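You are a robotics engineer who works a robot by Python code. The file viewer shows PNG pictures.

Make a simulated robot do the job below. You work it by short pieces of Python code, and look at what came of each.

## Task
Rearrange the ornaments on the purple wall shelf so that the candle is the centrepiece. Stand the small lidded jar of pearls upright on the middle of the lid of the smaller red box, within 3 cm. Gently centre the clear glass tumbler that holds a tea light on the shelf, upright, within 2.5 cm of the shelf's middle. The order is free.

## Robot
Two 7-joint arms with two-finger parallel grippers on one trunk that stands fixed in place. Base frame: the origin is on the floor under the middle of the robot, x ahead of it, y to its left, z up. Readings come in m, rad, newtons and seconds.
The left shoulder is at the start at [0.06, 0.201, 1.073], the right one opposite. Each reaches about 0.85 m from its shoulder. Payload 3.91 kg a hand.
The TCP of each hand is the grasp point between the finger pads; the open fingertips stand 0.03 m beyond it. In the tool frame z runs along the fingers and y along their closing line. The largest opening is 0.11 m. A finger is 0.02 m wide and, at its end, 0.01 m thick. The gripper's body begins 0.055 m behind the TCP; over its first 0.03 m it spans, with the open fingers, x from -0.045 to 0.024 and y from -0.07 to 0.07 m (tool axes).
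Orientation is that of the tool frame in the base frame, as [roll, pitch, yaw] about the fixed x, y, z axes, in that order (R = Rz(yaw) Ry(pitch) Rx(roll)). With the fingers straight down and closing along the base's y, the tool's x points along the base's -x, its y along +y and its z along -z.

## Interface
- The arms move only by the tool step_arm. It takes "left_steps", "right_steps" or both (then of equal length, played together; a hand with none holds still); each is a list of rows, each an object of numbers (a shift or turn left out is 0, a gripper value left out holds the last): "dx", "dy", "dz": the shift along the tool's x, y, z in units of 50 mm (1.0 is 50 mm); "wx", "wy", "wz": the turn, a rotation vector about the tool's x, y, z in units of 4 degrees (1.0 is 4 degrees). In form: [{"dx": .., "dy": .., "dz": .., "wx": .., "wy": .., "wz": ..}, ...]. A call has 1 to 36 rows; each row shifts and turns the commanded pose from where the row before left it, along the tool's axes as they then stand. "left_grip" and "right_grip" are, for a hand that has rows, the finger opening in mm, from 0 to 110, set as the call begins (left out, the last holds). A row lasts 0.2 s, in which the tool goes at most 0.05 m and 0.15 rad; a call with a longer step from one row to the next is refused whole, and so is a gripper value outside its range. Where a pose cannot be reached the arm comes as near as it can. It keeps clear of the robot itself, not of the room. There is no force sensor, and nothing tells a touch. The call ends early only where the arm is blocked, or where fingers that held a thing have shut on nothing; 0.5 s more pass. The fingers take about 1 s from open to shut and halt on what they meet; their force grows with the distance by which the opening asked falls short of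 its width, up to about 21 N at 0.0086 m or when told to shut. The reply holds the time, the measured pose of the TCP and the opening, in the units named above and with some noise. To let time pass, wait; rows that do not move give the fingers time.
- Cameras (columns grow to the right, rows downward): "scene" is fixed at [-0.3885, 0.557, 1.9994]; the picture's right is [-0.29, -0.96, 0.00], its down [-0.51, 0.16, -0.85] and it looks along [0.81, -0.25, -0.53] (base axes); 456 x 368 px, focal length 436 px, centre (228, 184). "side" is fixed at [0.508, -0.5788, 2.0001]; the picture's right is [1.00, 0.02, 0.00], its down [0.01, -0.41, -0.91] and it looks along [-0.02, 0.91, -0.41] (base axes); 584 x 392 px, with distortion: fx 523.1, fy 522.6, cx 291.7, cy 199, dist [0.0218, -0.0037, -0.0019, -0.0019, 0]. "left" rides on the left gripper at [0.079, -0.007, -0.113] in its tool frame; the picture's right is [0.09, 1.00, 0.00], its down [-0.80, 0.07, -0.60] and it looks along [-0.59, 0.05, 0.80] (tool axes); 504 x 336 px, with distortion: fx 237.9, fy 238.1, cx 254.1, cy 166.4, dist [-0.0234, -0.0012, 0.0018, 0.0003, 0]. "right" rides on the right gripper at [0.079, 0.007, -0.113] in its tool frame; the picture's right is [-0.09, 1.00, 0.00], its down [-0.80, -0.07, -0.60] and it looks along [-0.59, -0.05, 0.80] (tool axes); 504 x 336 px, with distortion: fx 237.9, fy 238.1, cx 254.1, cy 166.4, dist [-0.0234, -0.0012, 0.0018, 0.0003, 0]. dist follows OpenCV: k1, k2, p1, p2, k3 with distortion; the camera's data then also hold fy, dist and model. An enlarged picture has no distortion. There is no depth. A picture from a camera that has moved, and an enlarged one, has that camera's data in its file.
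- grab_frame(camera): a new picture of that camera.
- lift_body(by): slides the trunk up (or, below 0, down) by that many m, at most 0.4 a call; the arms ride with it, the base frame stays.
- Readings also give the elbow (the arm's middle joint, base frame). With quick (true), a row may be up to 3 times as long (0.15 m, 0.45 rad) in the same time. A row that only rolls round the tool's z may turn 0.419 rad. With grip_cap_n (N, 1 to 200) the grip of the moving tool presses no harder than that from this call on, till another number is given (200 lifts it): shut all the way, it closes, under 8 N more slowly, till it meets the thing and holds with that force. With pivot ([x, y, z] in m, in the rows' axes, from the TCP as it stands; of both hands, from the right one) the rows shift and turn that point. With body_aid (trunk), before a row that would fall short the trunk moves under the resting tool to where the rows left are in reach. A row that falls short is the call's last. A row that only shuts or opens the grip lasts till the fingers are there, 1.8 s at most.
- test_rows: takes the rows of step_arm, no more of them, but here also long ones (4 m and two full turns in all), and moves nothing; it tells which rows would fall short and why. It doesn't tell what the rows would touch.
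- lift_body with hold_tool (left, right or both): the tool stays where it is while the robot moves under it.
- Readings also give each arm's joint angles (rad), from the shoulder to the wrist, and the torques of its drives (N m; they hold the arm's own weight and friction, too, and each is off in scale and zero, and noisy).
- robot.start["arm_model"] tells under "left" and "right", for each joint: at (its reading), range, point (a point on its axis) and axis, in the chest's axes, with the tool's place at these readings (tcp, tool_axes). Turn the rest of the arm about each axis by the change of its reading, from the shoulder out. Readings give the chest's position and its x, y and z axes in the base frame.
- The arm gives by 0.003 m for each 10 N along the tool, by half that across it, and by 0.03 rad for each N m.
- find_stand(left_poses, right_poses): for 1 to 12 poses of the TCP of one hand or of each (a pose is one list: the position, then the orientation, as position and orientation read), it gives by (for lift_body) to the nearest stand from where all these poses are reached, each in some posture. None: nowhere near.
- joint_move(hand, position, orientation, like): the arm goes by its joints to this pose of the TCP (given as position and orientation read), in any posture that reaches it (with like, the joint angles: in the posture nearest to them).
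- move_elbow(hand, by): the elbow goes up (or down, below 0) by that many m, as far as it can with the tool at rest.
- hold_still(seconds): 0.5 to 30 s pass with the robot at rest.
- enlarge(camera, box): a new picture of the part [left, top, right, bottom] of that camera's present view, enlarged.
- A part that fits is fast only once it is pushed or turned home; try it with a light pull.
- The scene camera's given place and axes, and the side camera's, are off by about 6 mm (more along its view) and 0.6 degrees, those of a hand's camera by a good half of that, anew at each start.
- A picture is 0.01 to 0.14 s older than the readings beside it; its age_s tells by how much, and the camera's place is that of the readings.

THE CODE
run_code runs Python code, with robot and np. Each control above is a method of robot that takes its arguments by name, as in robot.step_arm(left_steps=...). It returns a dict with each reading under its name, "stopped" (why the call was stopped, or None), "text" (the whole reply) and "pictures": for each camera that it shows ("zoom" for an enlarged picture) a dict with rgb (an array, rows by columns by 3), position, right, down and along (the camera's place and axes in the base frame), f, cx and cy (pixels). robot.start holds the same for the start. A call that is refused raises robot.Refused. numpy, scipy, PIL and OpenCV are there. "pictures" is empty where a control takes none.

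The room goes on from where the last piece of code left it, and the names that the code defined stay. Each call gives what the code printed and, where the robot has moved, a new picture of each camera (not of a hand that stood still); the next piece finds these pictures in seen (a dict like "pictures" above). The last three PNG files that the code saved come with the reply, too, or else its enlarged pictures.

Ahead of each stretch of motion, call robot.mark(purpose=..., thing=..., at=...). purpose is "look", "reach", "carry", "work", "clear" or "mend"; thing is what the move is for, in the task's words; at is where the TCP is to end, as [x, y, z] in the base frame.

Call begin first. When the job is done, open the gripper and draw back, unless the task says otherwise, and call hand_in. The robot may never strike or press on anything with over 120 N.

Request:
begin()

```text
The code runs in /workdir/runs/start0.
t: 0.0
left_position: [0.1502, 0.4687, 1.3309]
left_orientation: [-3.141, -0.002, 3.141]
left_grip_width: 0.1097
left_joint angles: [1.379, -0.342, 0.246, 1.168, -0.07, 1.986, -1.173]
left_joint torques: [-0.25, -5.92, 0.86, -5.13, -0.03, -0.07, -0.05]
left_elbow: [0.0379, 0.2067, 1.4113]
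right_position: [0.4203, -0.201, 1.2137]
right_orientation: [3.141, -0.002, 3.14]
right_grip_width: 0.11
right_joint angles: [-0.267, 0.197, 0.066, 1.389, -0.344, 1.667, 0.318]
right_joint torques: [-3.88, -7.59, 1.77, -5.93, -0.07, 0.05, -0.02]
right_elbow: [0.1247, -0.3002, 1.389]
trunk travel left (down, up): [-0.517, 0.073]
chest position: [0.0008, 0.0008, 1.071]
chest axes: [[1.0, 0.0, -0.0009], [0.0, 1.0, -0.0002], [0.0009, 0.0002, 1.0]]
at 0 s; pictures: scene, right, left, side
```

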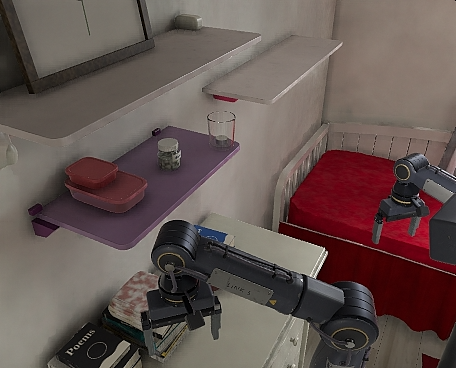

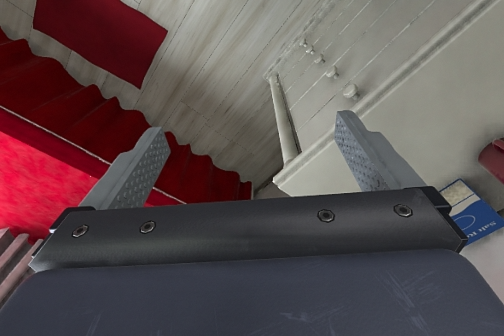

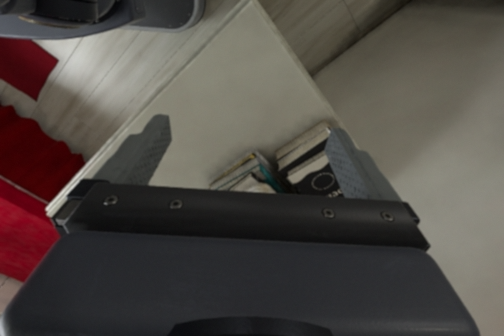

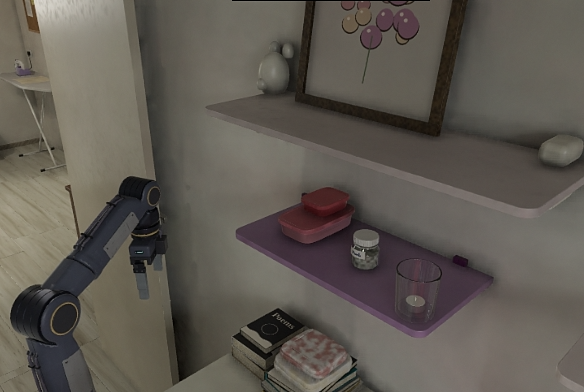

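```python
from PIL import Image
import json
print(robot.start.keys())
print(robot.start['arm_model'])
for k,v in robot.start['pictures'].items():
    print(k,{a:b for a,b in v.items() if a!='rgb'})
z1=robot.enlarge(camera='side',box=[220,160,510,355])
z2=robot.enlarge(camera='scene',box=[15,85,255,265])
for z in (z1,z2):
    print({a:(b if a!='rgb' else b.shape) for a,b in z['pictures']['zoom'].items()})
```

```text
dict_keys(['stopped', 'text', 't', 'left_position', 'left_orientation', 'left_grip_width', 'left_joint angles', 'left_joint torques', 'left_elbow', 'right_position', 'right_orientation', 'right_grip_width', 'right_joint angles', 'right_joint torques', 'right_elbow', 'trunk travel left (down, up)', 'chest position', 'chest axes', 'pictures', 'arm_model'])
{'left': {'at': [1.37916, -0.34208, 0.24522, 1.1685, -0.06981, 1.98618, -1.17304], 'range': [[-2.25147, 2.25147], [-1.46608, 2.05949], [-2.56563, 2.56563], [0.03491, 2.6529], [-2.86234, 2.86234], [-2.00713, 2.00713], [-3.00197, 3.00197]], 'point': [[0.0592, 0.146, -0.1509], [0.059, 0.2011, 0.0003], [0.0525, 0.2025, 0.1015], [0.0371, 0.2057, 0.3376], [0.0725, 0.2899, 0.3779], [0.1476, 0.4688, 0.4637], [0.1477, 0.4688, 0.3937]], 'axis': [[-0.0008, 0.3427, 0.9395], [-0.9817, 0.1789, -0.0661], [0.0648, -0.0134, -0.9978], [-0.9087, 0.4124, -0.0645], [-0.3541, -0.8434, -0.4041], [-0.9219, 0.3874, -0.0007], [-0.0009, -0.0002, 1.0]], 'slides': [False, False, False, False, False, False, False], 'tcp': [0.1478, 0.4688, 0.2587], 'tool_axes': [[-1.0, 0.0001, -0.0009], [0.0001, 1.0, 0.0002], [0.0009, 0.0002, -1.0]]}, 'right': {'at': [-0.26686, 0.1974, 0.06597, 1.38998, -0.34453, 1.66731, 0.31835], 'range': [[-2.25147, 2.25147], [-1.46608, 2.05949], [-2.56563, 2.56563], [0.03491, 2.6529], [-2.86234, 2.86234], [-2.00713, 2.00713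], [-3.00197, 3.00197]], 'point': [[0.0592, -0.1464, -0.1509], [0.059, -0.2017, 0.0002], [0.0781, -0.2309, 0.0954], [0.1227, -0.299, 0.3176], [0.2171, -0.2679, 0.3273], [0.4176, -0.2018, 0.348], [0.4177, -0.2018, 0.278]], 'axis': [[0.0008, 0.3431, -0.9393], [-0.2639, 0.9061, 0.3308], [0.1883, -0.2879, 0.939], [-0.3258, 0.8836, 0.3363], [0.9453, 0.3114, 0.0974], [-0.3129, 0.9498, 0.0001], [0.0009, 0.0004, -1.0]], 'slides': [False, False, False, False, False, False, False], 'tcp': [0.4178, -0.2017, 0.143], 'tool_axes': [[-1.0, 0.0, -0.0009], [0.0, 1.0, 0.0004], [0.0009, 0.0004, -1.0]]}}
scene {'position': array([-0.3885,  0.557 ,  1.9994]), 'right': array([-0.2939, -0.9558,  0.    ]), 'down': array([-0.5105,  0.157 , -0.8454]), 'along': array([ 0.8081, -0.2485, -0.5341]), 'f': 435.9, 'cx': 228.0, 'cy': 184.0, 'age_s': 0.099}
right {'position': array([ 0.3403, -0.1948,  1.3268]), 'right': array([0.0874, 0.9962, 0.0018]), 'down': array([ 0.8013, -0.0714,  0.594 ]), 'along': array([ 0.5918, -0.0505, -0.8045]), 'f': 237.9, 'cx': 254.1, 'cy': 166.4, 'fy': 238.1, 'dist': array([-0.0234, -0.0012,  0.0018,  0.0003,  0.    ]), 'model': 'radial', 'age_s': 0.047}
left {'position': array([0.0712, 0.4624, 1.4439]), 'right': array([-0.0889,  0.996 , -0.0015]), 'down': array([0.8023, 0.0725, 0.5925]), 'along': array([ 0.5903,  0.0514, -0.8056]), 'f': 237.9, 'cx': 254.1, 'cy': 166.4, 'fy': 238.1, 'dist': array([-0.0234, -0.0012,  0.0018,  0.0003,  0.    ]), 'model': 'radial', 'age_s': 0.035}
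side {'position': array([ 0.508 , -0.5788,  2.0001]), 'right': array([0.9997, 0.0242, 0.    ]), 'down': array([ 0.0099, -0.4097, -0.9122]), 'along': array([-0.0221,  0.9119, -0.4098]), 'f': 523.1, 'cx': 291.7, 'cy': 199.0, 'fy': 522.6, 'dist': array([ 0.0218, -0.0037, -0.0019, -0.0019,  0.    ]), 'model': 'radial', 'age_s': 0.083}
{'position': array([ 0.508 , -0.5788,  2.0001]), 'right': array([0.9997, 0.0242, 0.    ]), 'down': array([ 0.0099, -0.4097, -0.9122]), 'along': array([-0.0221,  0.9119, -0.4098]), 'f': 1049.3, 'cx': 145.0, 'cy': 78.2, 'age_s': 0.083, 'rgb': (391, 584, 3)}
{'position': array([-0.3885,  0.557 ,  1.9994]), 'right': array([-0.2939, -0.9558,  0.    ]), 'down': array([-0.5105,  0.157 , -0.8454]), 'along': array([ 0.8081, -0.2485, -0.5341]), 'f': 828.2, 'cx': 404.7, 'cy': 201.1, 'age_s': 0.099, 'rgb': (368, 456, 3)}
at 0 s; pictures: 002_zoom.png, 003_zoom.png
```

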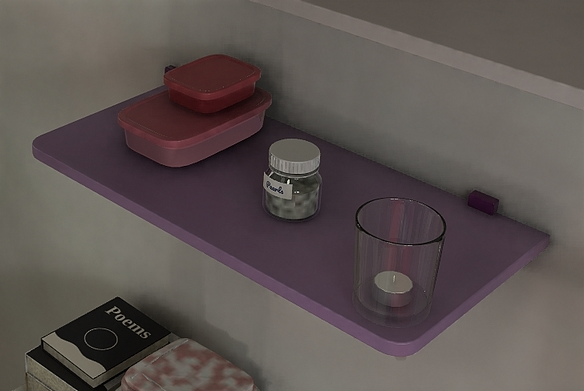

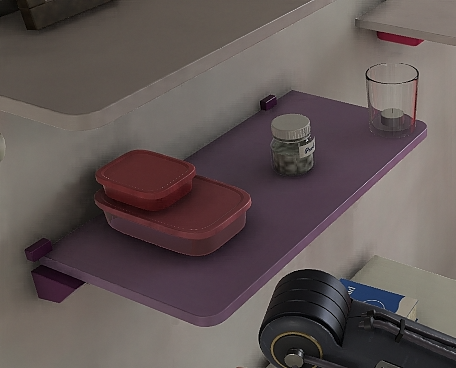

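```python
import cv2
from scipy.spatial.transform import Rotation as Rot
def ray(p,uv):
    u,v=uv
    if 'dist' in p:
        K=np.array([[p['f'],0,p['cx']],[0,p.get('fy',p['f']),p['cy']],[0,0,1]])
        x,y=cv2.undistortPoints(np.array([[[u,v]]],float),K,np.array(p['dist']))[0,0]
    else:
        x=(u-p['cx'])/p['f'];y=(v-p['cy'])/p.get('fy',p['f'])
    d=np.array(p['along'])+x*np.array(p['right'])+y*np.array(p['down'])
    return np.array(p['position']),d/np.linalg.norm(d)
def proj(p,X):
    X=np.atleast_2d(np.array(X,float))-p['position']
    c=np.stack([X@p['right'],X@p['down'],X@p['along']],1)
    K=np.array([[p['f'],0,p['cx']],[0,p.get('fy',p['f']),p['cy']],[0,0,1]])
    uv,_=cv2.projectPoints(c,np.zeros(3),np.zeros(3),K,np.array(p.get('dist',np.zeros(5)),float))
    return uv[:,0]
def tri(*obs):
    A=np.zeros((3,3));b=np.zeros(3);rs=[]
    for p,uv in obs:
        o,d=ray(p,uv);M=np.eye(3)-np.outer(d,d);A+=M;b+=M@o;rs.append((o,M))
    X=np.linalg.solve(A,b)
    return X,[float(np.linalg.norm(M@(X-o))) for o,M in rs]
def onz(p,uv,z):
    o,d=ray(p,uv);return o+d*(z-o[2])/d[2]
def zoom(cam,box):
    return robot.enlarge(camera=cam,box=box)['pictures']['zoom']
def save(p,name,s=2,gamma=0.75):
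    im=(255*(p['rgb']/255.)**gamma).astype(np.uint8)
    Image.fromarray(im).resize((im.shape[1]*s,im.shape[0]*s),Image.BICUBIC).save(name)
np.set_printoptions(precision=4,suppress=True)
S0=z1['pictures']['zoom'];C0=z2['pictures']['zoom']
S1=zoom('side',[265,172,370,250]);C1=zoom('scene',[55,143,155,223])
save(S1,'s1.png');save(C1,'c1.png')
for z in (S1,C1): print({a:(b if a!='rgb' else b.shape) for a,b in z.items()})
```

```text
{'position': array([ 0.508 , -0.5788,  2.0001]), 'right': array([0.9997, 0.0242, 0.    ]), 'down': array([ 0.0099, -0.4097, -0.9122]), 'along': array([-0.0221,  0.9119, -0.4098]), 'f': 2620.4, 'cx': 162.7, 'cy': 135.2, 'age_s': 0.083, 'rgb': (391, 584, 3)}
{'position': array([-0.3885,  0.557 ,  1.9994]), 'right': array([-0.2939, -0.9558,  0.    ]), 'down': array([-0.5105,  0.157 , -0.8454]), 'along': array([ 0.8081, -0.2485, -0.5341]), 'f': 1987.7, 'cx': 788.9, 'cy': 188.6, 'age_s': 0.099, 'rgb': (368, 456, 3)}
at 0 s; pictures: s1.png, c1.png
```

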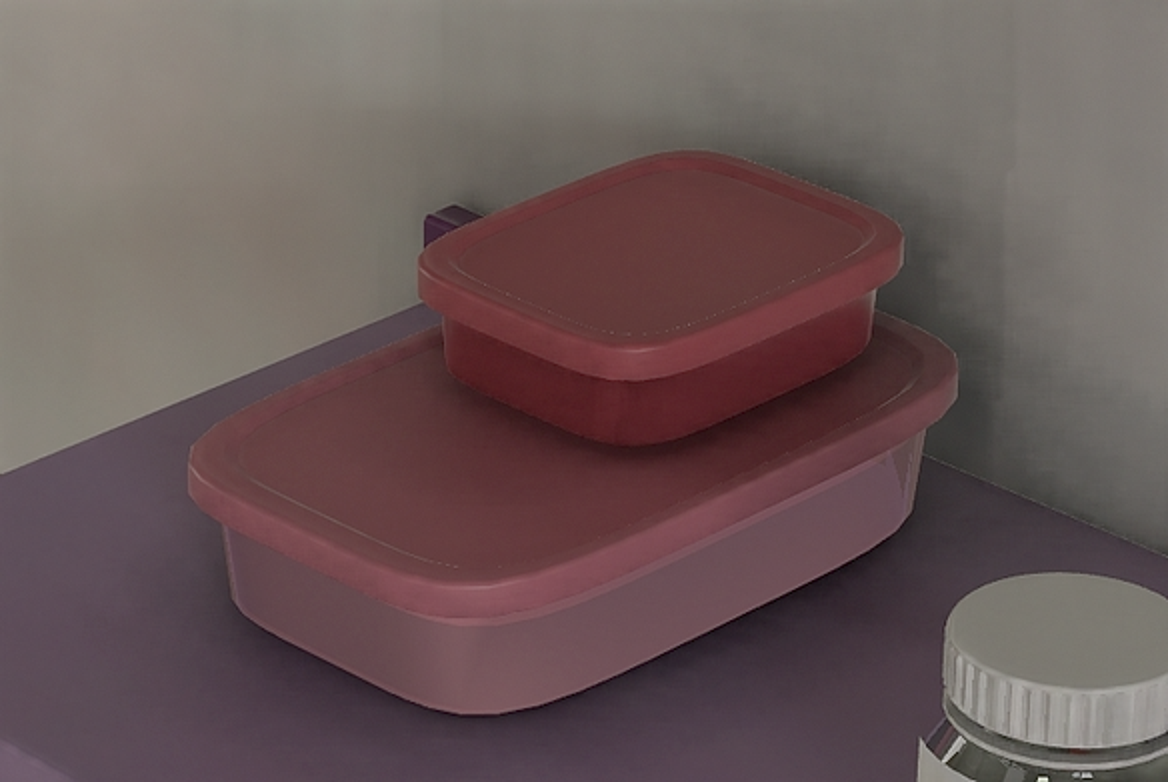

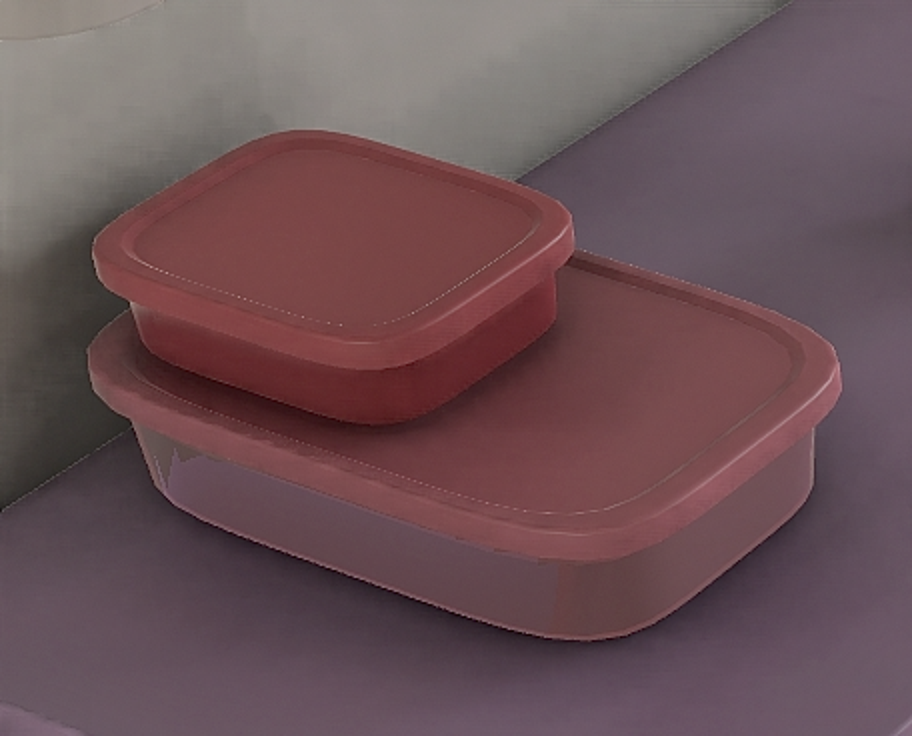

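```python
S2=zoom('side',[325,222,475,332]);C2=zoom('scene',[145,100,250,180])
save(S2,'s2.png');save(C2,'c2.png')
for z in (S2,C2): print({a:(b if a!='rgb' else b.shape) for a,b in z.items()})
```

```text
{'position': array([ 0.508 , -0.5788,  2.0001]), 'right': array([0.9997, 0.0242, 0.    ]), 'down': array([ 0.0099, -0.4097, -0.9122]), 'along': array([-0.0221,  0.9119, -0.4098]), 'f': 1859.6, 'cx': -93.1, 'cy': -82.0, 'age_s': 0.083, 'rgb': (391, 584, 3)}
{'position': array([-0.3885,  0.557 ,  1.9994]), 'right': array([-0.2939, -0.9558,  0.    ]), 'down': array([-0.5105,  0.157 , -0.8454]), 'along': array([ 0.8081, -0.2485, -0.5341]), 'f': 1893.1, 'cx': 360.5, 'cy': 375.1, 'age_s': 0.099, 'rgb': (368, 456, 3)}
at 0 s; pictures: s2.png, c2.png
```

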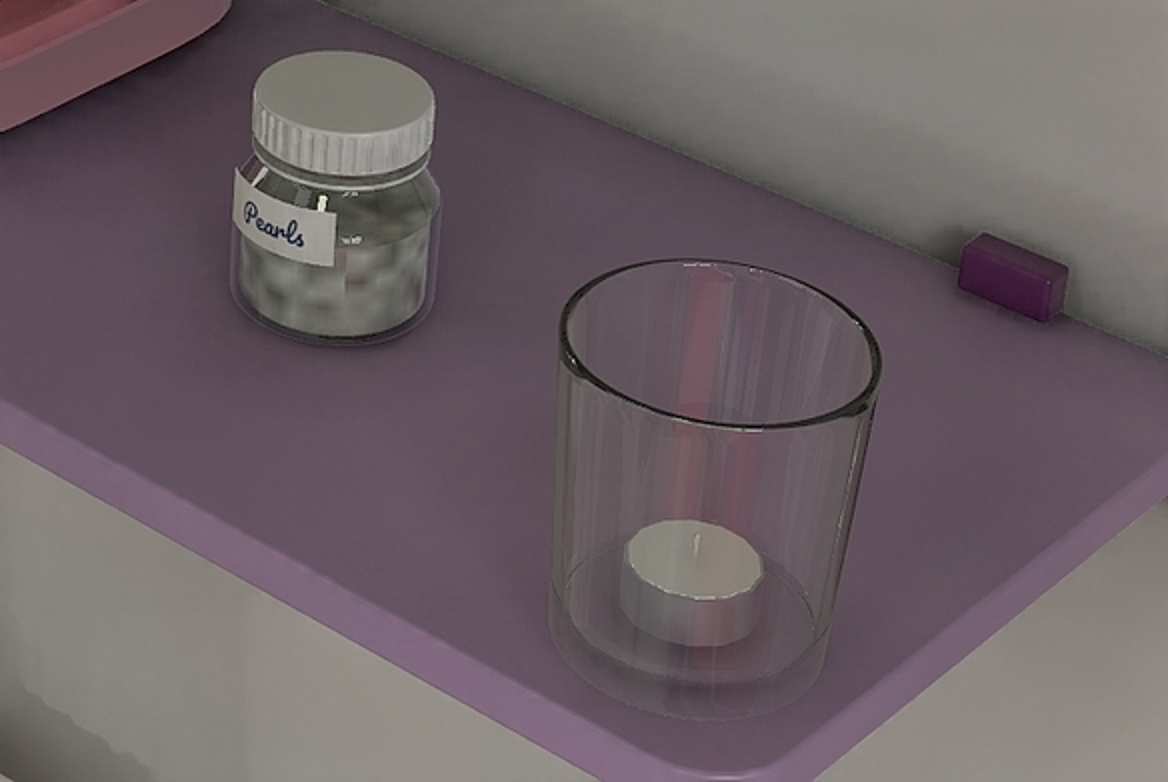

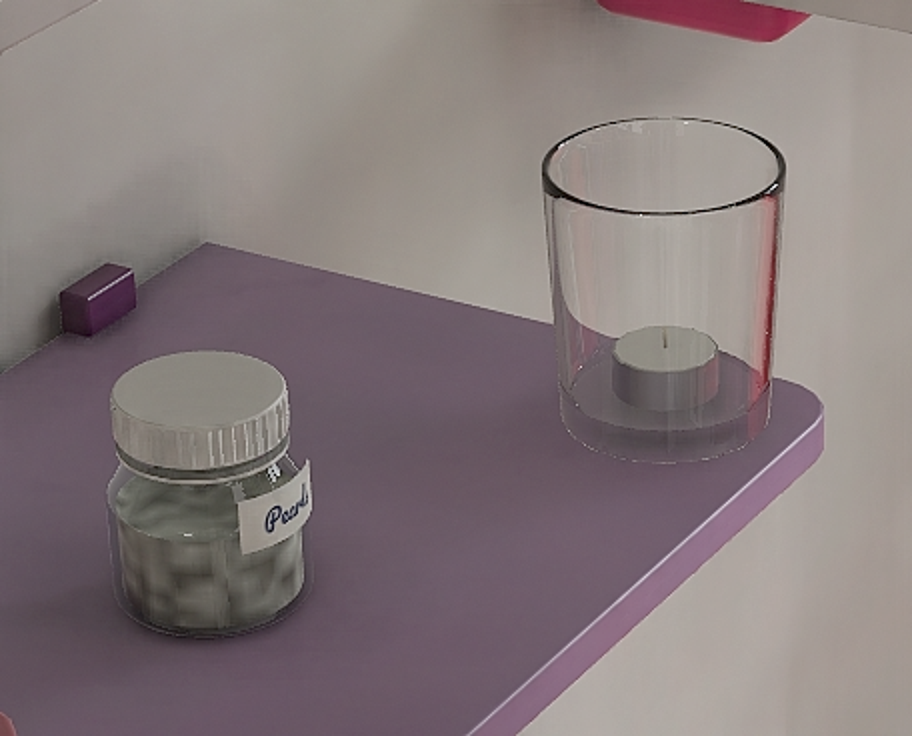

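```python
save(S0,'s0.png');save(C0,'c0.png')
```

```text
at 0 s; pictures: s0.png, c0.png
```

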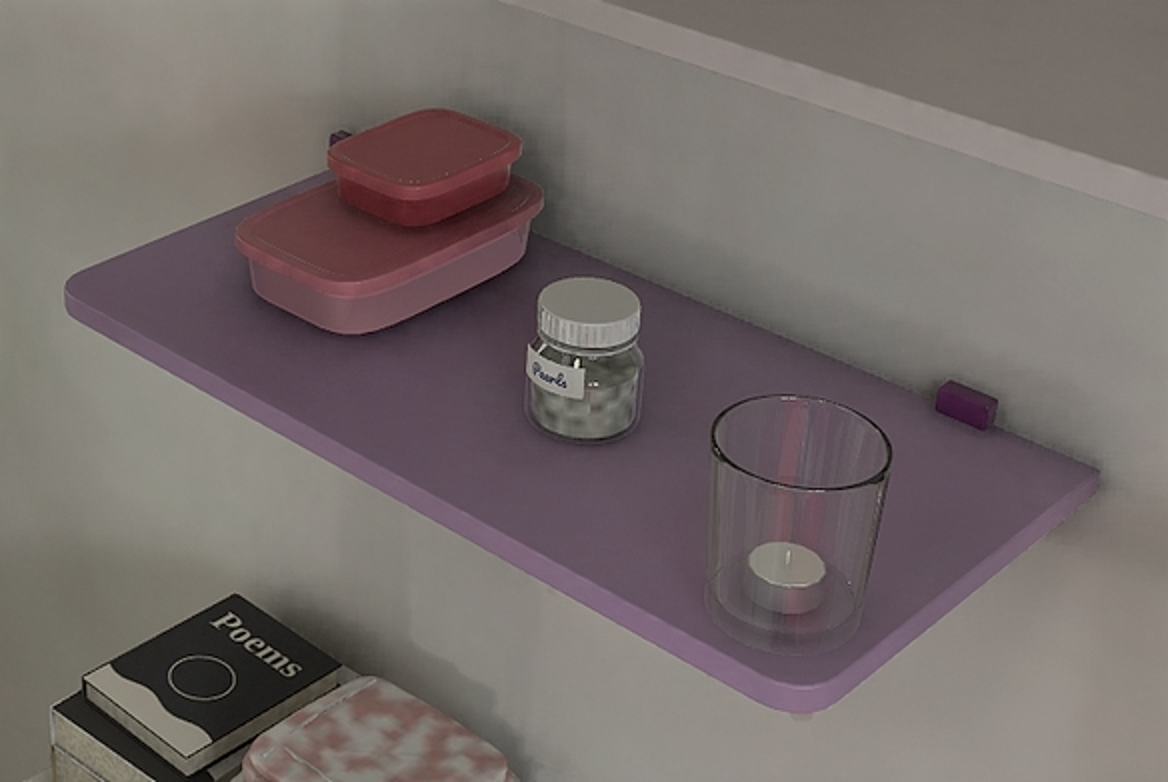

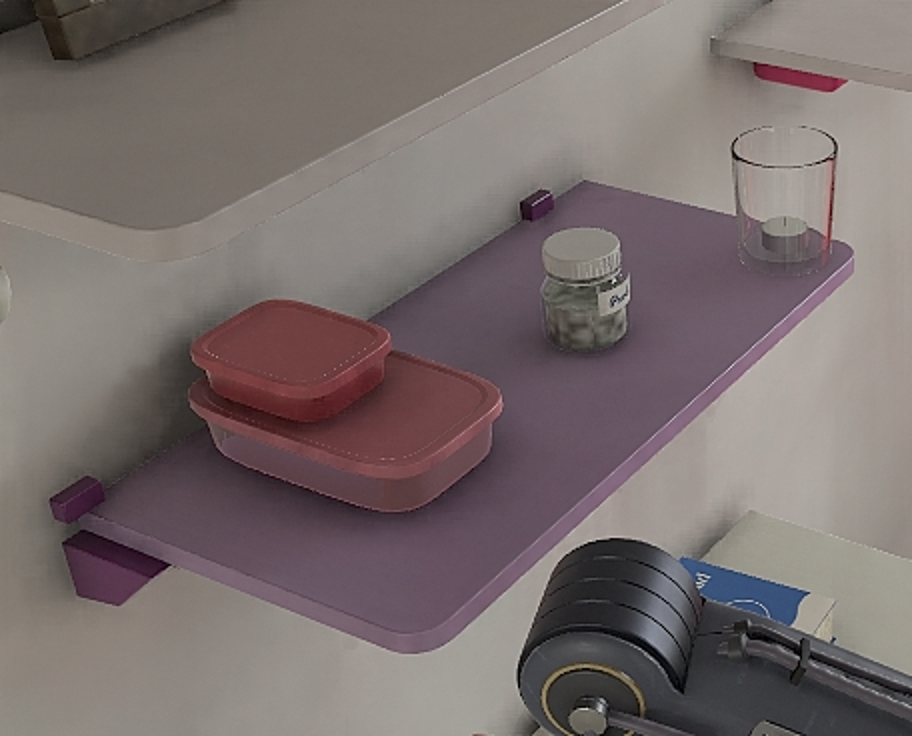

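```python
h=lambda u,v:((u+.5)/2-.5,(v+.5)/2-.5)
pts={
'jar_top':((S2,h(344,93)),(C2,h(200,390))),
'rim':((S2,h(721,343)),(C2,h(664,165))),
'tea':((S2,h(695,559)),(C2,h(665,348))),
'lid':((S1,h(664,248)),(C1,h(333,232))),
'backR':((S0,h(1102,470)),(C0,h(585,180))),
'clip':((S2,h(1049,285)),(C2,h(134,271))),
'clip2':((S2,h(960,252)),(C2,h(89,300))),
'frontR':((S0,h(808,693)),(C0,h(866,245))),
'frontL':((S0,h(52,282)),(C0,h(420,645))),
}
P={}
for k,o in pts.items():
    P[k],e=tri(*o);print(k,P[k],e)
```

```text
jar_top [0.6426 0.405  1.477 ] [0.0011291892500339682, 0.001129189250034122]
rim [0.7191 0.2355 1.497 ] [0.0013122748353336534, 0.00131227483533377]
tea [0.7189 0.2358 1.4307] [0.0011389218916947475, 0.001138921891694527]
lid [0.5632 0.6034 1.4771] [0.0011624679614321038, 0.0011624679614320626]
backR [0.9072 0.3593 1.4049] [0.0001816004205504739, 0.00018160042054994632]
clip [0.8558 0.394  1.4201] [0.0008027193916279404, 0.0008027193916279593]
clip2 [0.8343 0.4132 1.4205] [0.0014276187104211378, 0.0014276187104213134]
frontR [0.7171 0.1709 1.4073] [0.00019519545679719485, 0.00019519545679726218]
frontL [0.3352 0.5561 1.4054] [0.0008052657577452025, 0.0008052657577452035]
at 0 s; pictures: none, as the robot has not moved
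```

```python
S3=zoom('side',[190,20,584,290]);C3=zoom('scene',[0,0,350,200])
save(S3,'s3.png');save(C3,'c3.png')
```

```text
at 0 s; pictures: s3.png, c3.png
```

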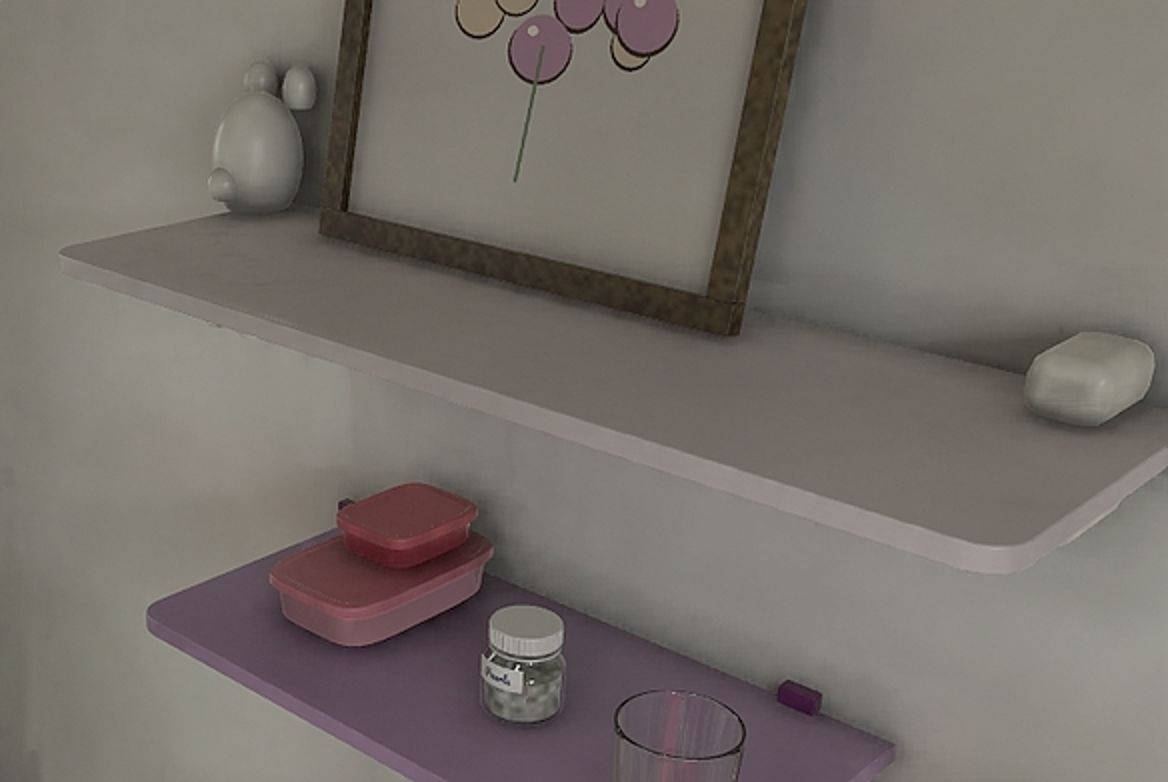

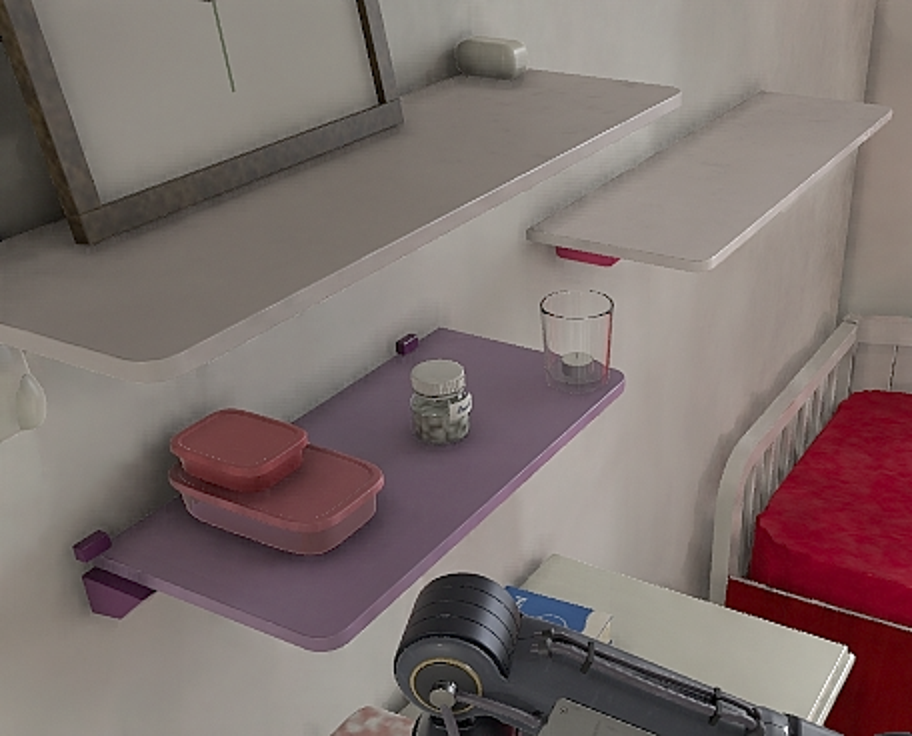

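```python
for k,o in {'upL':((S3,h(50,254)),(C3,h(145,370))),'upR':((S3,h(1005,553)),(C3,h(692,89))),
 'frameR':((S3,h(728,336)),(C3,h(403,124)))}.items():
    P[k],e=tri(*o);print(k,P[k],e)
zs=1.406
print('front S',[onz(S0,h(*u),zs) for u in [(80,299),(400,472),(760,672)]])
print('front C',[onz(C0,h(*u),zs) for u in [(450,623),(650,442),(845,265)]])
print('left S',[onz(S0,h(*u),zs) for u in [(85,269),(320,175)]])
print('left C',[onz(C0,h(*u),zs) for u in [(88,514),(385,631)]])
print('right S',[onz(S0,h(*u),zs) for u in [(840,672),(1100,471)]])
print('right C',[onz(C0,h(*u),zs) for u in [(586,180),(835,238)]])
print('back S',[onz(S0,h(*u),zs) for u in [(535,232),(930,396)]])
print('back C',[onz(C0,h(*u),zs) for u in [(110,489),(375,315),(515,225)]])
def circ(c,r,z): 
    a=np.linspace(0,2*np.pi,60);return np.stack([c[0]+r*np.cos(a),c[1]+r*np.sin(a),z+0*a],1)
def overlay(p,curves,name,s=2,gamma=.75):
    im=(255*(p['rgb']/255.)**gamma).astype(np.uint8)
    im=cv2.resize(im,None,fx=s,fy=s,interpolation=cv2.INTER_CUBIC)
    for c in curves:
        for u in (proj(p,c)+.5)*s-.5:
            if np.all(np.abs(u)<5000): cv2.circle(im,(int(round(u[0])),int(round(u[1]))),1,(0,255,0),-1)
    Image.fromarray(im).save(name)
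J=P['jar_top'];T=P['rim']
cs=[circ(J,.0275,J[2]),circ(J,.031,zs+.004),circ(J,.031,zs+.045),circ(T,.0405,T[2]),circ(T,.037,zs)]
overlay(S2,cs,'o1.png');overlay(C2,cs,'o2.png')
```

```text
upL [0.2678 0.6336 1.6918] [0.002673860577046439, 0.0026738605770466033]
upR [0.8185 0.0729 1.6931] [0.0001188792040030777, 0.0001188792040032404]
frameR [0.7631 0.4028 1.6952] [0.00039831286348274814, 0.0003983128634831126]
front S [array([0.3547, 0.532 , 1.406 ]), array([0.5423, 0.3466, 1.406 ]), array([0.6992, 0.1869, 1.406 ])]
front C [array([0.3495, 0.5387, 1.406 ]), array([0.4942, 0.3937, 1.406 ]), array([0.6917, 0.1965, 1.406 ])]
left S [array([0.3532, 0.5713, 1.406 ]), array([0.4967, 0.7138, 1.406 ])]
left C [array([0.5172, 0.7364, 1.406 ]), array([0.3531, 0.5737, 1.406 ])]
right S [array([0.735 , 0.1878, 1.406 ]), array([0.9049, 0.3563, 1.406 ])]
right C [array([0.905 , 0.3588, 1.406 ]), array([0.7381, 0.1897, 1.406 ])]
back S [array([0.6352, 0.6298, 1.406 ]), array([0.836 , 0.4303, 1.406 ])]
back C [array([0.5411, 0.7249, 1.406 ]), array([0.7178, 0.5499, 1.406 ]), array([0.8363, 0.4296, 1.406 ])]
at 0 s; pictures: o1.png, o2.png
```

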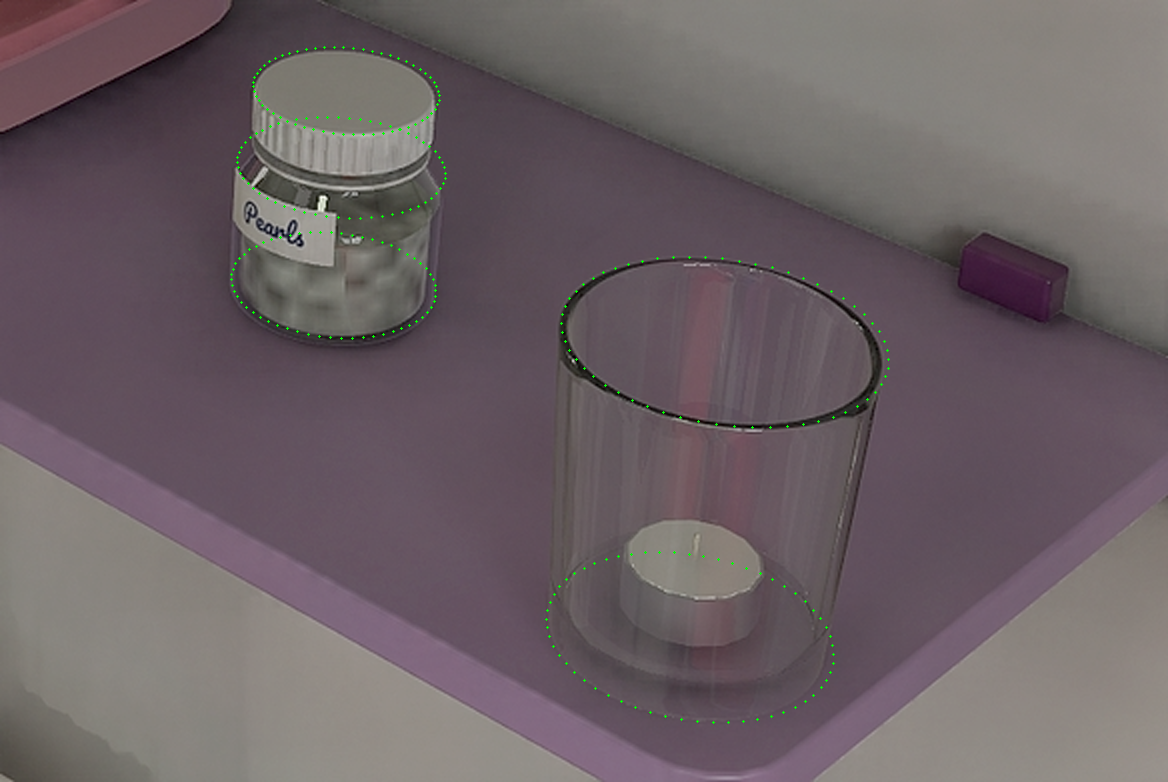

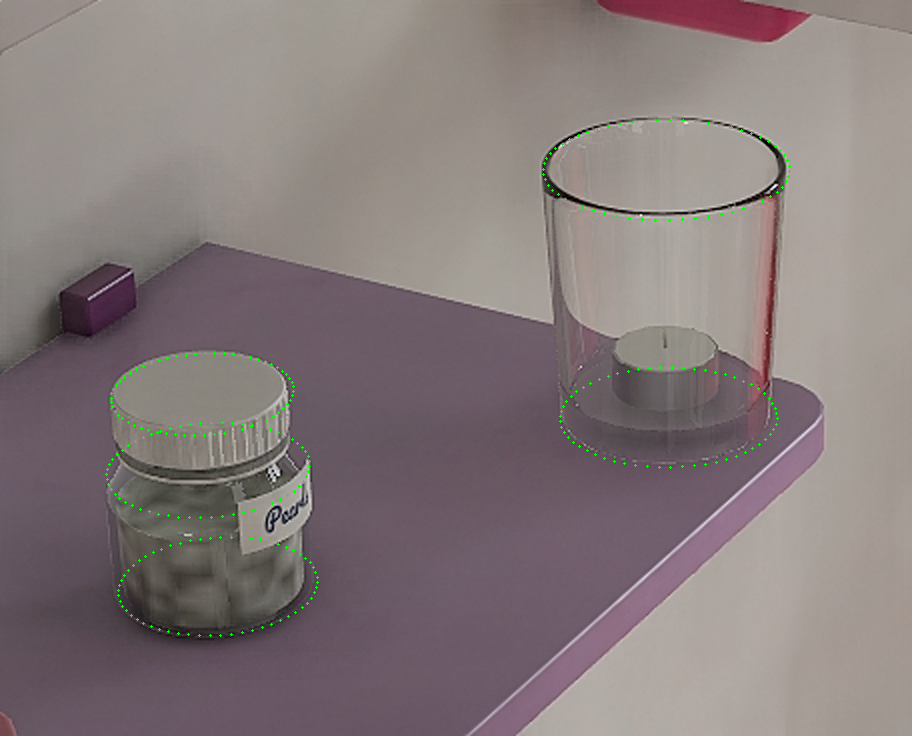

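```python
S4=zoom('side',[70,165,220,310]);C4=zoom('scene',[115,210,275,368]);C5=zoom('scene',[350,140,456,255])
save(S4,'s4.png',gamma=.55);save(C4,'c4.png',gamma=.55);save(C5,'c5.png',gamma=.55)
```

```text
at 0 s; pictures: s4.png, c4.png, c5.png
```

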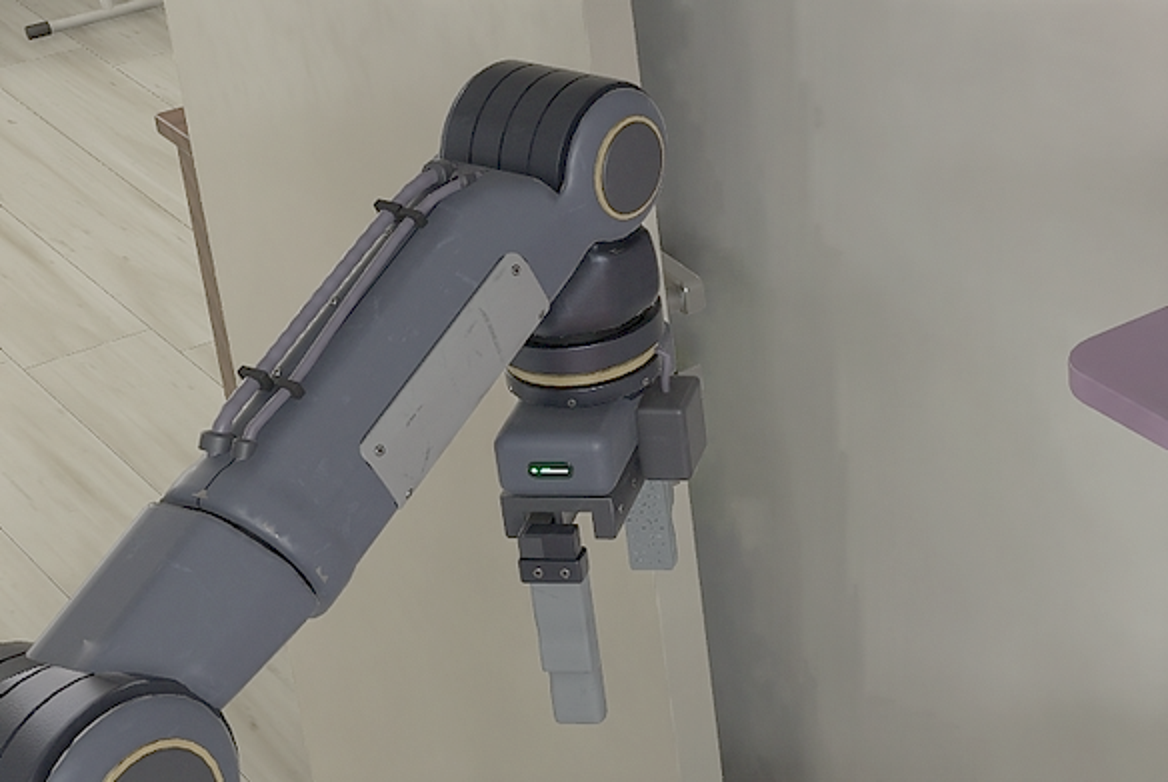

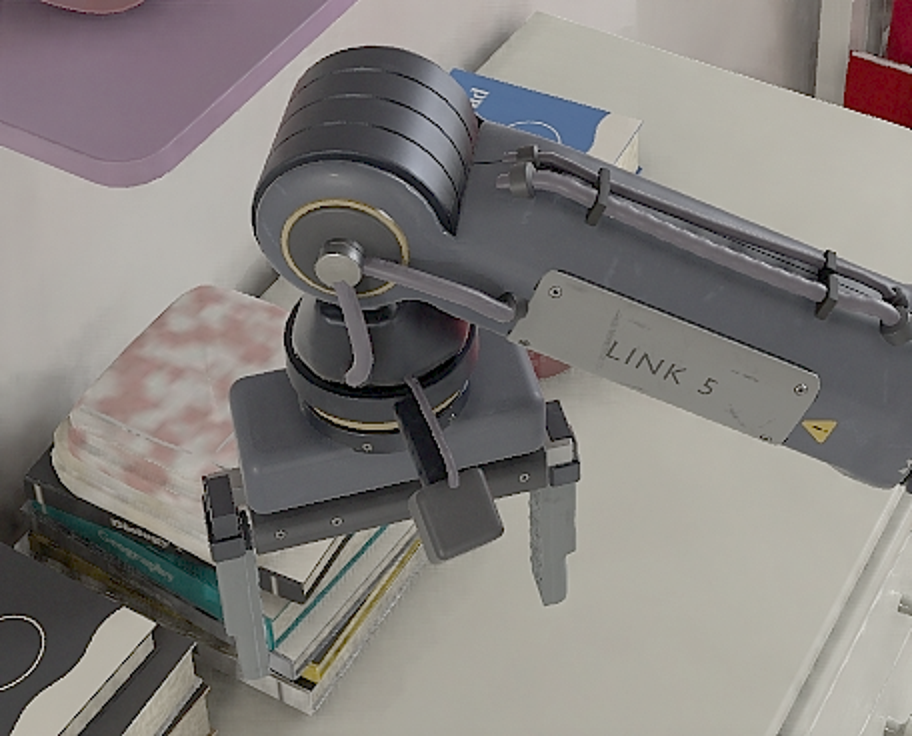

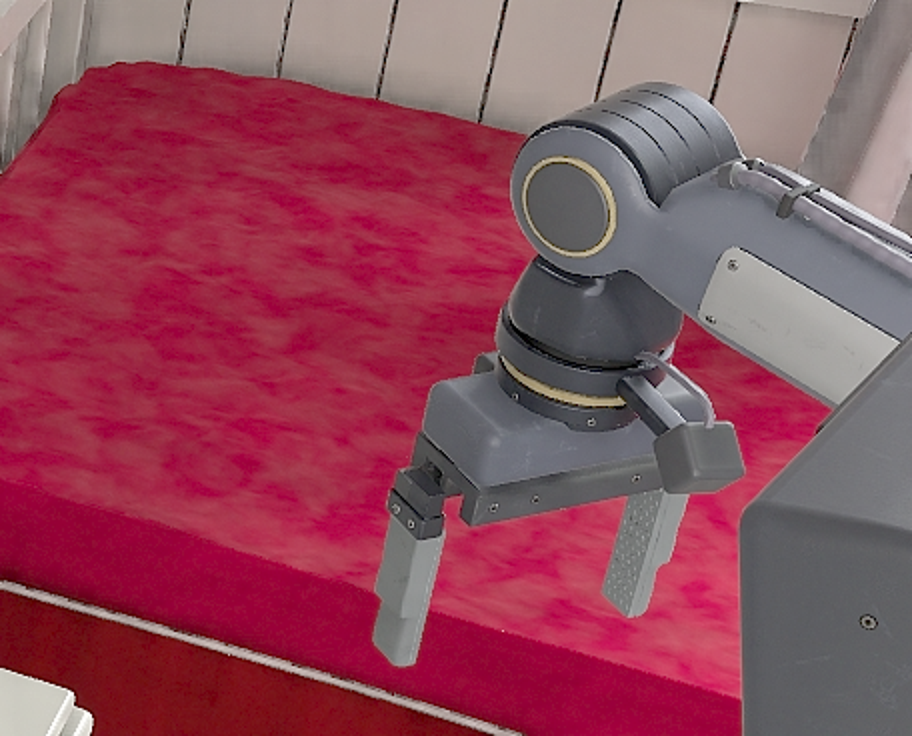

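```python
from scipy.optimize import least_squares
AM=robot.start['arm_model']['left']
at=np.array(AM['at']);rng=np.array(AM['range']);pt=np.array(AM['point']);ax=np.array(AM['axis']);ax/=np.linalg.norm(ax,axis=1)[:,None]
def fk(q,chest=np.array([0.0008,0.0008,1.071])):
    R=np.eye(3);t=np.array(chest,float);js=[]
    for i in range(7):
        js.append(R@pt[i]+t)
        Ri=Rot.from_rotvec(ax[i]*(q[i]-at[i])).as_matrix()
        t=t+R@(pt[i]-Ri@pt[i]);R=R@Ri
    return R@np.array(AM['tcp'])+t,R@np.array(AM['tool_axes']).T,np.array(js)
def ori(yaw,pit):
    y,p=np.radians([yaw,pit])
    z=np.array([np.cos(y)*np.cos(p),np.sin(y)*np.cos(p),-np.sin(p)])
    x=np.array([np.cos(y)*np.sin(p),np.sin(y)*np.sin(p),np.cos(p)])
    return np.stack([x,np.cross(z,x),z],1)
rpy=lambda R:Rot.from_matrix(R).as_euler('xyz')
def ik(p,R,q0,chest,w=.01):
    def f(q):
        a,b,_=fk(q,chest)
        return np.r_[(a-p)*10,Rot.from_matrix(b@R.T).as_rotvec()*2,w*(q-q0)]
    s=least_squares(f,np.clip(q0,rng[:,0]+.06,rng[:,1]-.06),bounds=(rng[:,0]+.05,rng[:,1]-.05))
    return s.x,np.linalg.norm(s.fun[:6])
ch=np.array([0.0008,0.0008,1.141])
M=np.array([0.6206,0.4563]);L=P['lid']
cands={'jar':(np.array([J[0],J[1],1.438]),ori(40,22)),'lid':(np.array([L[0],L[1],1.52]),ori(48,22)),
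 'tum':(np.array([T[0],T[1],1.46]),ori(20,15)),'mid':(np.array([M[0],M[1],1.46]),ori(35,15))}
rs=np.random.RandomState(0)
for k,(p,R) in cands.items():
    print(k,robot.find_stand(left_poses=[list(p)+list(rpy(R))])['text'])
    for q0 in ([.5,-.5,0.2,.6,0,1,-2.8],[.5,-.5,0.2,.6,0,1,2.8],[.5,-.5,.8,.6,-.7,1,-2.5],[.5,-.5,-.8,.6,.7,1,-2.5],[.5,-.5,.8,.6,2.3,-1,0],[.5,-.5,-.8,.6,-2.3,-1,0]):
        q,e=ik(p,R,np.array(q0),ch);print('  ',q,round(e,4),fk(q,ch)[2][3])
```

```text
jar by: None
   [-0.1689  0.4159 -0.0897  0.9329 -1.1699  0.9364 -2.2388] 0.0002 [0.1942 0.2864 1.4397]
   [-0.4946  1.1953 -2.4614  0.9869  1.5638  1.0852  2.952 ] 0.0857 [0.3365 0.1042 1.3092]
   [ 0.1362  0.4397  0.4578  0.933  -1.4565  1.0709 -2.1968] 0.0001 [0.2022 0.3252 1.422 ]
   [-0.6853  0.6203 -1.2357  0.933  -0.2397  0.7071 -2.602 ] 0.0002 [0.2117 0.1795 1.4424]
   [ 0.1504  0.4428  0.4855  0.933   1.6704 -1.0789  0.9457] 0.0001 [0.2028 0.3271 1.4209]
   [-0.1404  0.4151 -0.0394  0.9333 -1.1974  0.9478 -2.2325] 0.0004 [0.1946 0.2901 1.4385]
lid by: None
   [ 0.1894  0.5312 -0.2198  0.2369 -0.5681  1.0814 -2.893 ] 0.0003 [0.2278 0.3322 1.4042]
   [-0.0577  0.7953 -2.3328  0.5335  1.5616  1.1086  2.952 ] 0.1618 [0.3006 0.27   1.3686]
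   [ 0.3086  0.5372  0.4224  0.2373 -1.1291  1.1307 -2.8441] 0.0004 [0.2244 0.3509 1.3962]
   [ 0.102   0.5547 -0.7433  0.2371 -0.0918  1.0634 -2.952 ] 0.0004 [0.2367 0.3175 1.4052]
   [ 0.3163  0.5393  0.4707  0.2368  1.9702 -1.136   0.2995] 0.0003 [0.2246 0.3521 1.3954]
   [ 0.0552  0.592  -1.1813  0.2355 -2.8082 -1.0706  0.1341] 0.0001 [0.2479 0.3079 1.4014]
tum by: None
   [-0.4133  0.6146 -0.2055  0.768  -1.0316  0.7543 -2.3446] 0.0002 [0.2381 0.2231 1.4277]
   [-0.6765  1.2109 -2.2827  0.8357  1.5621  0.8985  2.952 ] 0.0898 [0.3064 0.0567 1.3212]
   [-0.1467  0.6315  0.4203  0.768  -1.4827  0.9153 -2.2742] 0.0001 [0.2571 0.2681 1.4077]
   [-0.7225  0.767  -1.1034  0.7681 -0.0993  0.6083 -2.7052] 0.0002 [0.2356 0.1397 1.4232]
   [-0.1308  0.636   0.4609  0.7681  1.6311 -0.9272  0.8685] 0.0002 [0.2587 0.2706 1.4059]
   [-0.2903  0.61    0.0793  0.7685 -1.2458  0.8237 -2.2986] 0.0005 [0.2452 0.2449 1.4207]
mid by: 0.0
   [ 0.0184  0.2867  0.0087  1.0481 -1.1947  0.7032 -2.2963] 0.0002 [0.1551 0.3148 1.4453]
   [-0.7173  0.7414 -1.7526  1.0484  0.7457  0.5502  2.952 ] 0.0005 [0.2316 0.1465 1.4271]
   [ 0.3577  0.3143  0.5228  1.0481 -1.411   0.8115 -2.253 ] 0.0001 [0.1575 0.3466 1.4308]
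   [-0.6811  0.4777 -1.2321  1.0482 -0.2341  0.4751 -2.7597] 0.0002 [0.1803 0.213  1.4569]
   [ 0.3667  0.3159  0.5378  1.0482  1.7241 -0.8156  0.8894] 0.0002 [0.1576 0.3475 1.4303]
   [-0.0005  0.2866 -0.0192  1.0485 -1.1835  0.6976 -2.2988] 0.0005 [0.1551 0.3131 1.446 ]
at 0 s; pictures: scene, side
```

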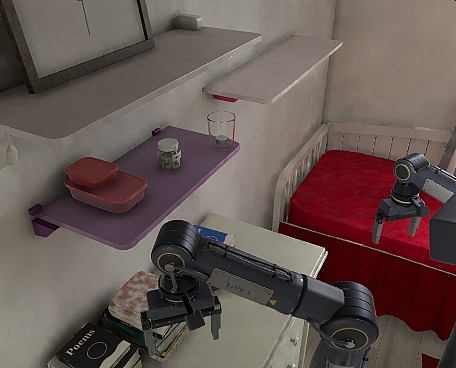

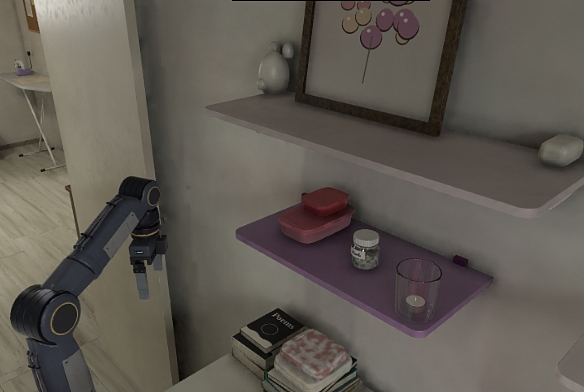

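```python
def pose(r): return np.array(r['left_position']),Rot.from_euler('xyz',r['left_orientation']).as_matrix()
def seg(a,b,n=12): return np.linspace(a,b,n)
def boxw(x0,x1,y0,y1,z0,z1):
    out=[]
    for y in(y0,y1):
        for z in(z0,z1): out.append(seg([x0,y,z],[x1,y,z]))
    for x in(x0,x1):
        for z in(z0,z1): out.append(seg([x,y0,z],[x,y1,z]))
        for y in(y0,y1): out.append(seg([x,y,z0],[x,y,z1]))
    return np.vstack(out)
def handw(p,R,w):
    c=[boxw(-.01,.01,w/2,w/2+.01,-.03,.03),boxw(-.01,.01,-w/2-.01,-w/2,-.03,.03),boxw(-.024,.024,-.06,.06,-.075,-.055)]
    return [p+a@R.T for a in c]
p0,R0=pose(robot.start)
cs=handw(p0,R0,.11)+[p0+boxw(-.045,-.024,-.02,.02,-.115,-.075)@R0.T]
overlay(S4,cs,'o1.png',gamma=.55);overlay(C4,cs+[p0+boxw(.065,.105,-.025,.011,-.138,-.1)@R0.T],'o2.png',gamma=.55)
for yaw in (30,38,45):
  for pit in (12,15,18,21):
    R=ori(yaw,pit);p=np.array([L[0],L[1],1.475+.033+.018])-.01*R[:,2]
    q,e=ik(p,R,np.array([.3,.5,.3,.7,-1,1,-2.5]),ch);print(yaw,pit,q,round(e,4))
```

```text
30 12 [ 0.9281  0.3927  1.1402  0.6823 -1.0994  0.806  -2.952 ] 0.0007
30 15 [ 0.9093  0.5279  1.5686  0.6027 -1.5287  1.0198 -2.952 ] 0.0136
30 18 [ 0.8609  0.5315  1.5638  0.5649 -1.5607  1.0764 -2.952 ] 0.0705
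30 21 [ 0.8159  0.528   1.5324  0.5299 -1.5643  1.1202 -2.952 ] 0.1302
38 12 [ 0.5196  0.2948  0.3734  0.7043 -0.8648  0.7196 -2.8216] 0.0001
38 15 [ 0.4994  0.3315  0.3983  0.6128 -0.854   0.8215 -2.8777] 0.0001
38 18 [ 0.4661  0.3777  0.4169  0.5015 -0.8547  0.9296 -2.9342] 0.0001
38 21 [ 0.5524  0.4909  1.0171  0.3612 -1.3544  1.123  -2.952 ] 0.0042
45 12 [ 0.397   0.3172  0.2743  0.6918 -1.0587  0.7836 -2.627 ] 0.0
45 15 [ 0.384   0.3537  0.2987  0.5989 -1.0223  0.8735 -2.7035] 0.0
45 18 [ 0.3605  0.4007  0.3177  0.485  -0.9986  0.9707 -2.7791] 0.0001
45 21 [ 0.3204  0.4669  0.329   0.3298 -0.9856  1.08   -2.8652] 0.0001
at 0 s; pictures: o1.png, o2.png
```

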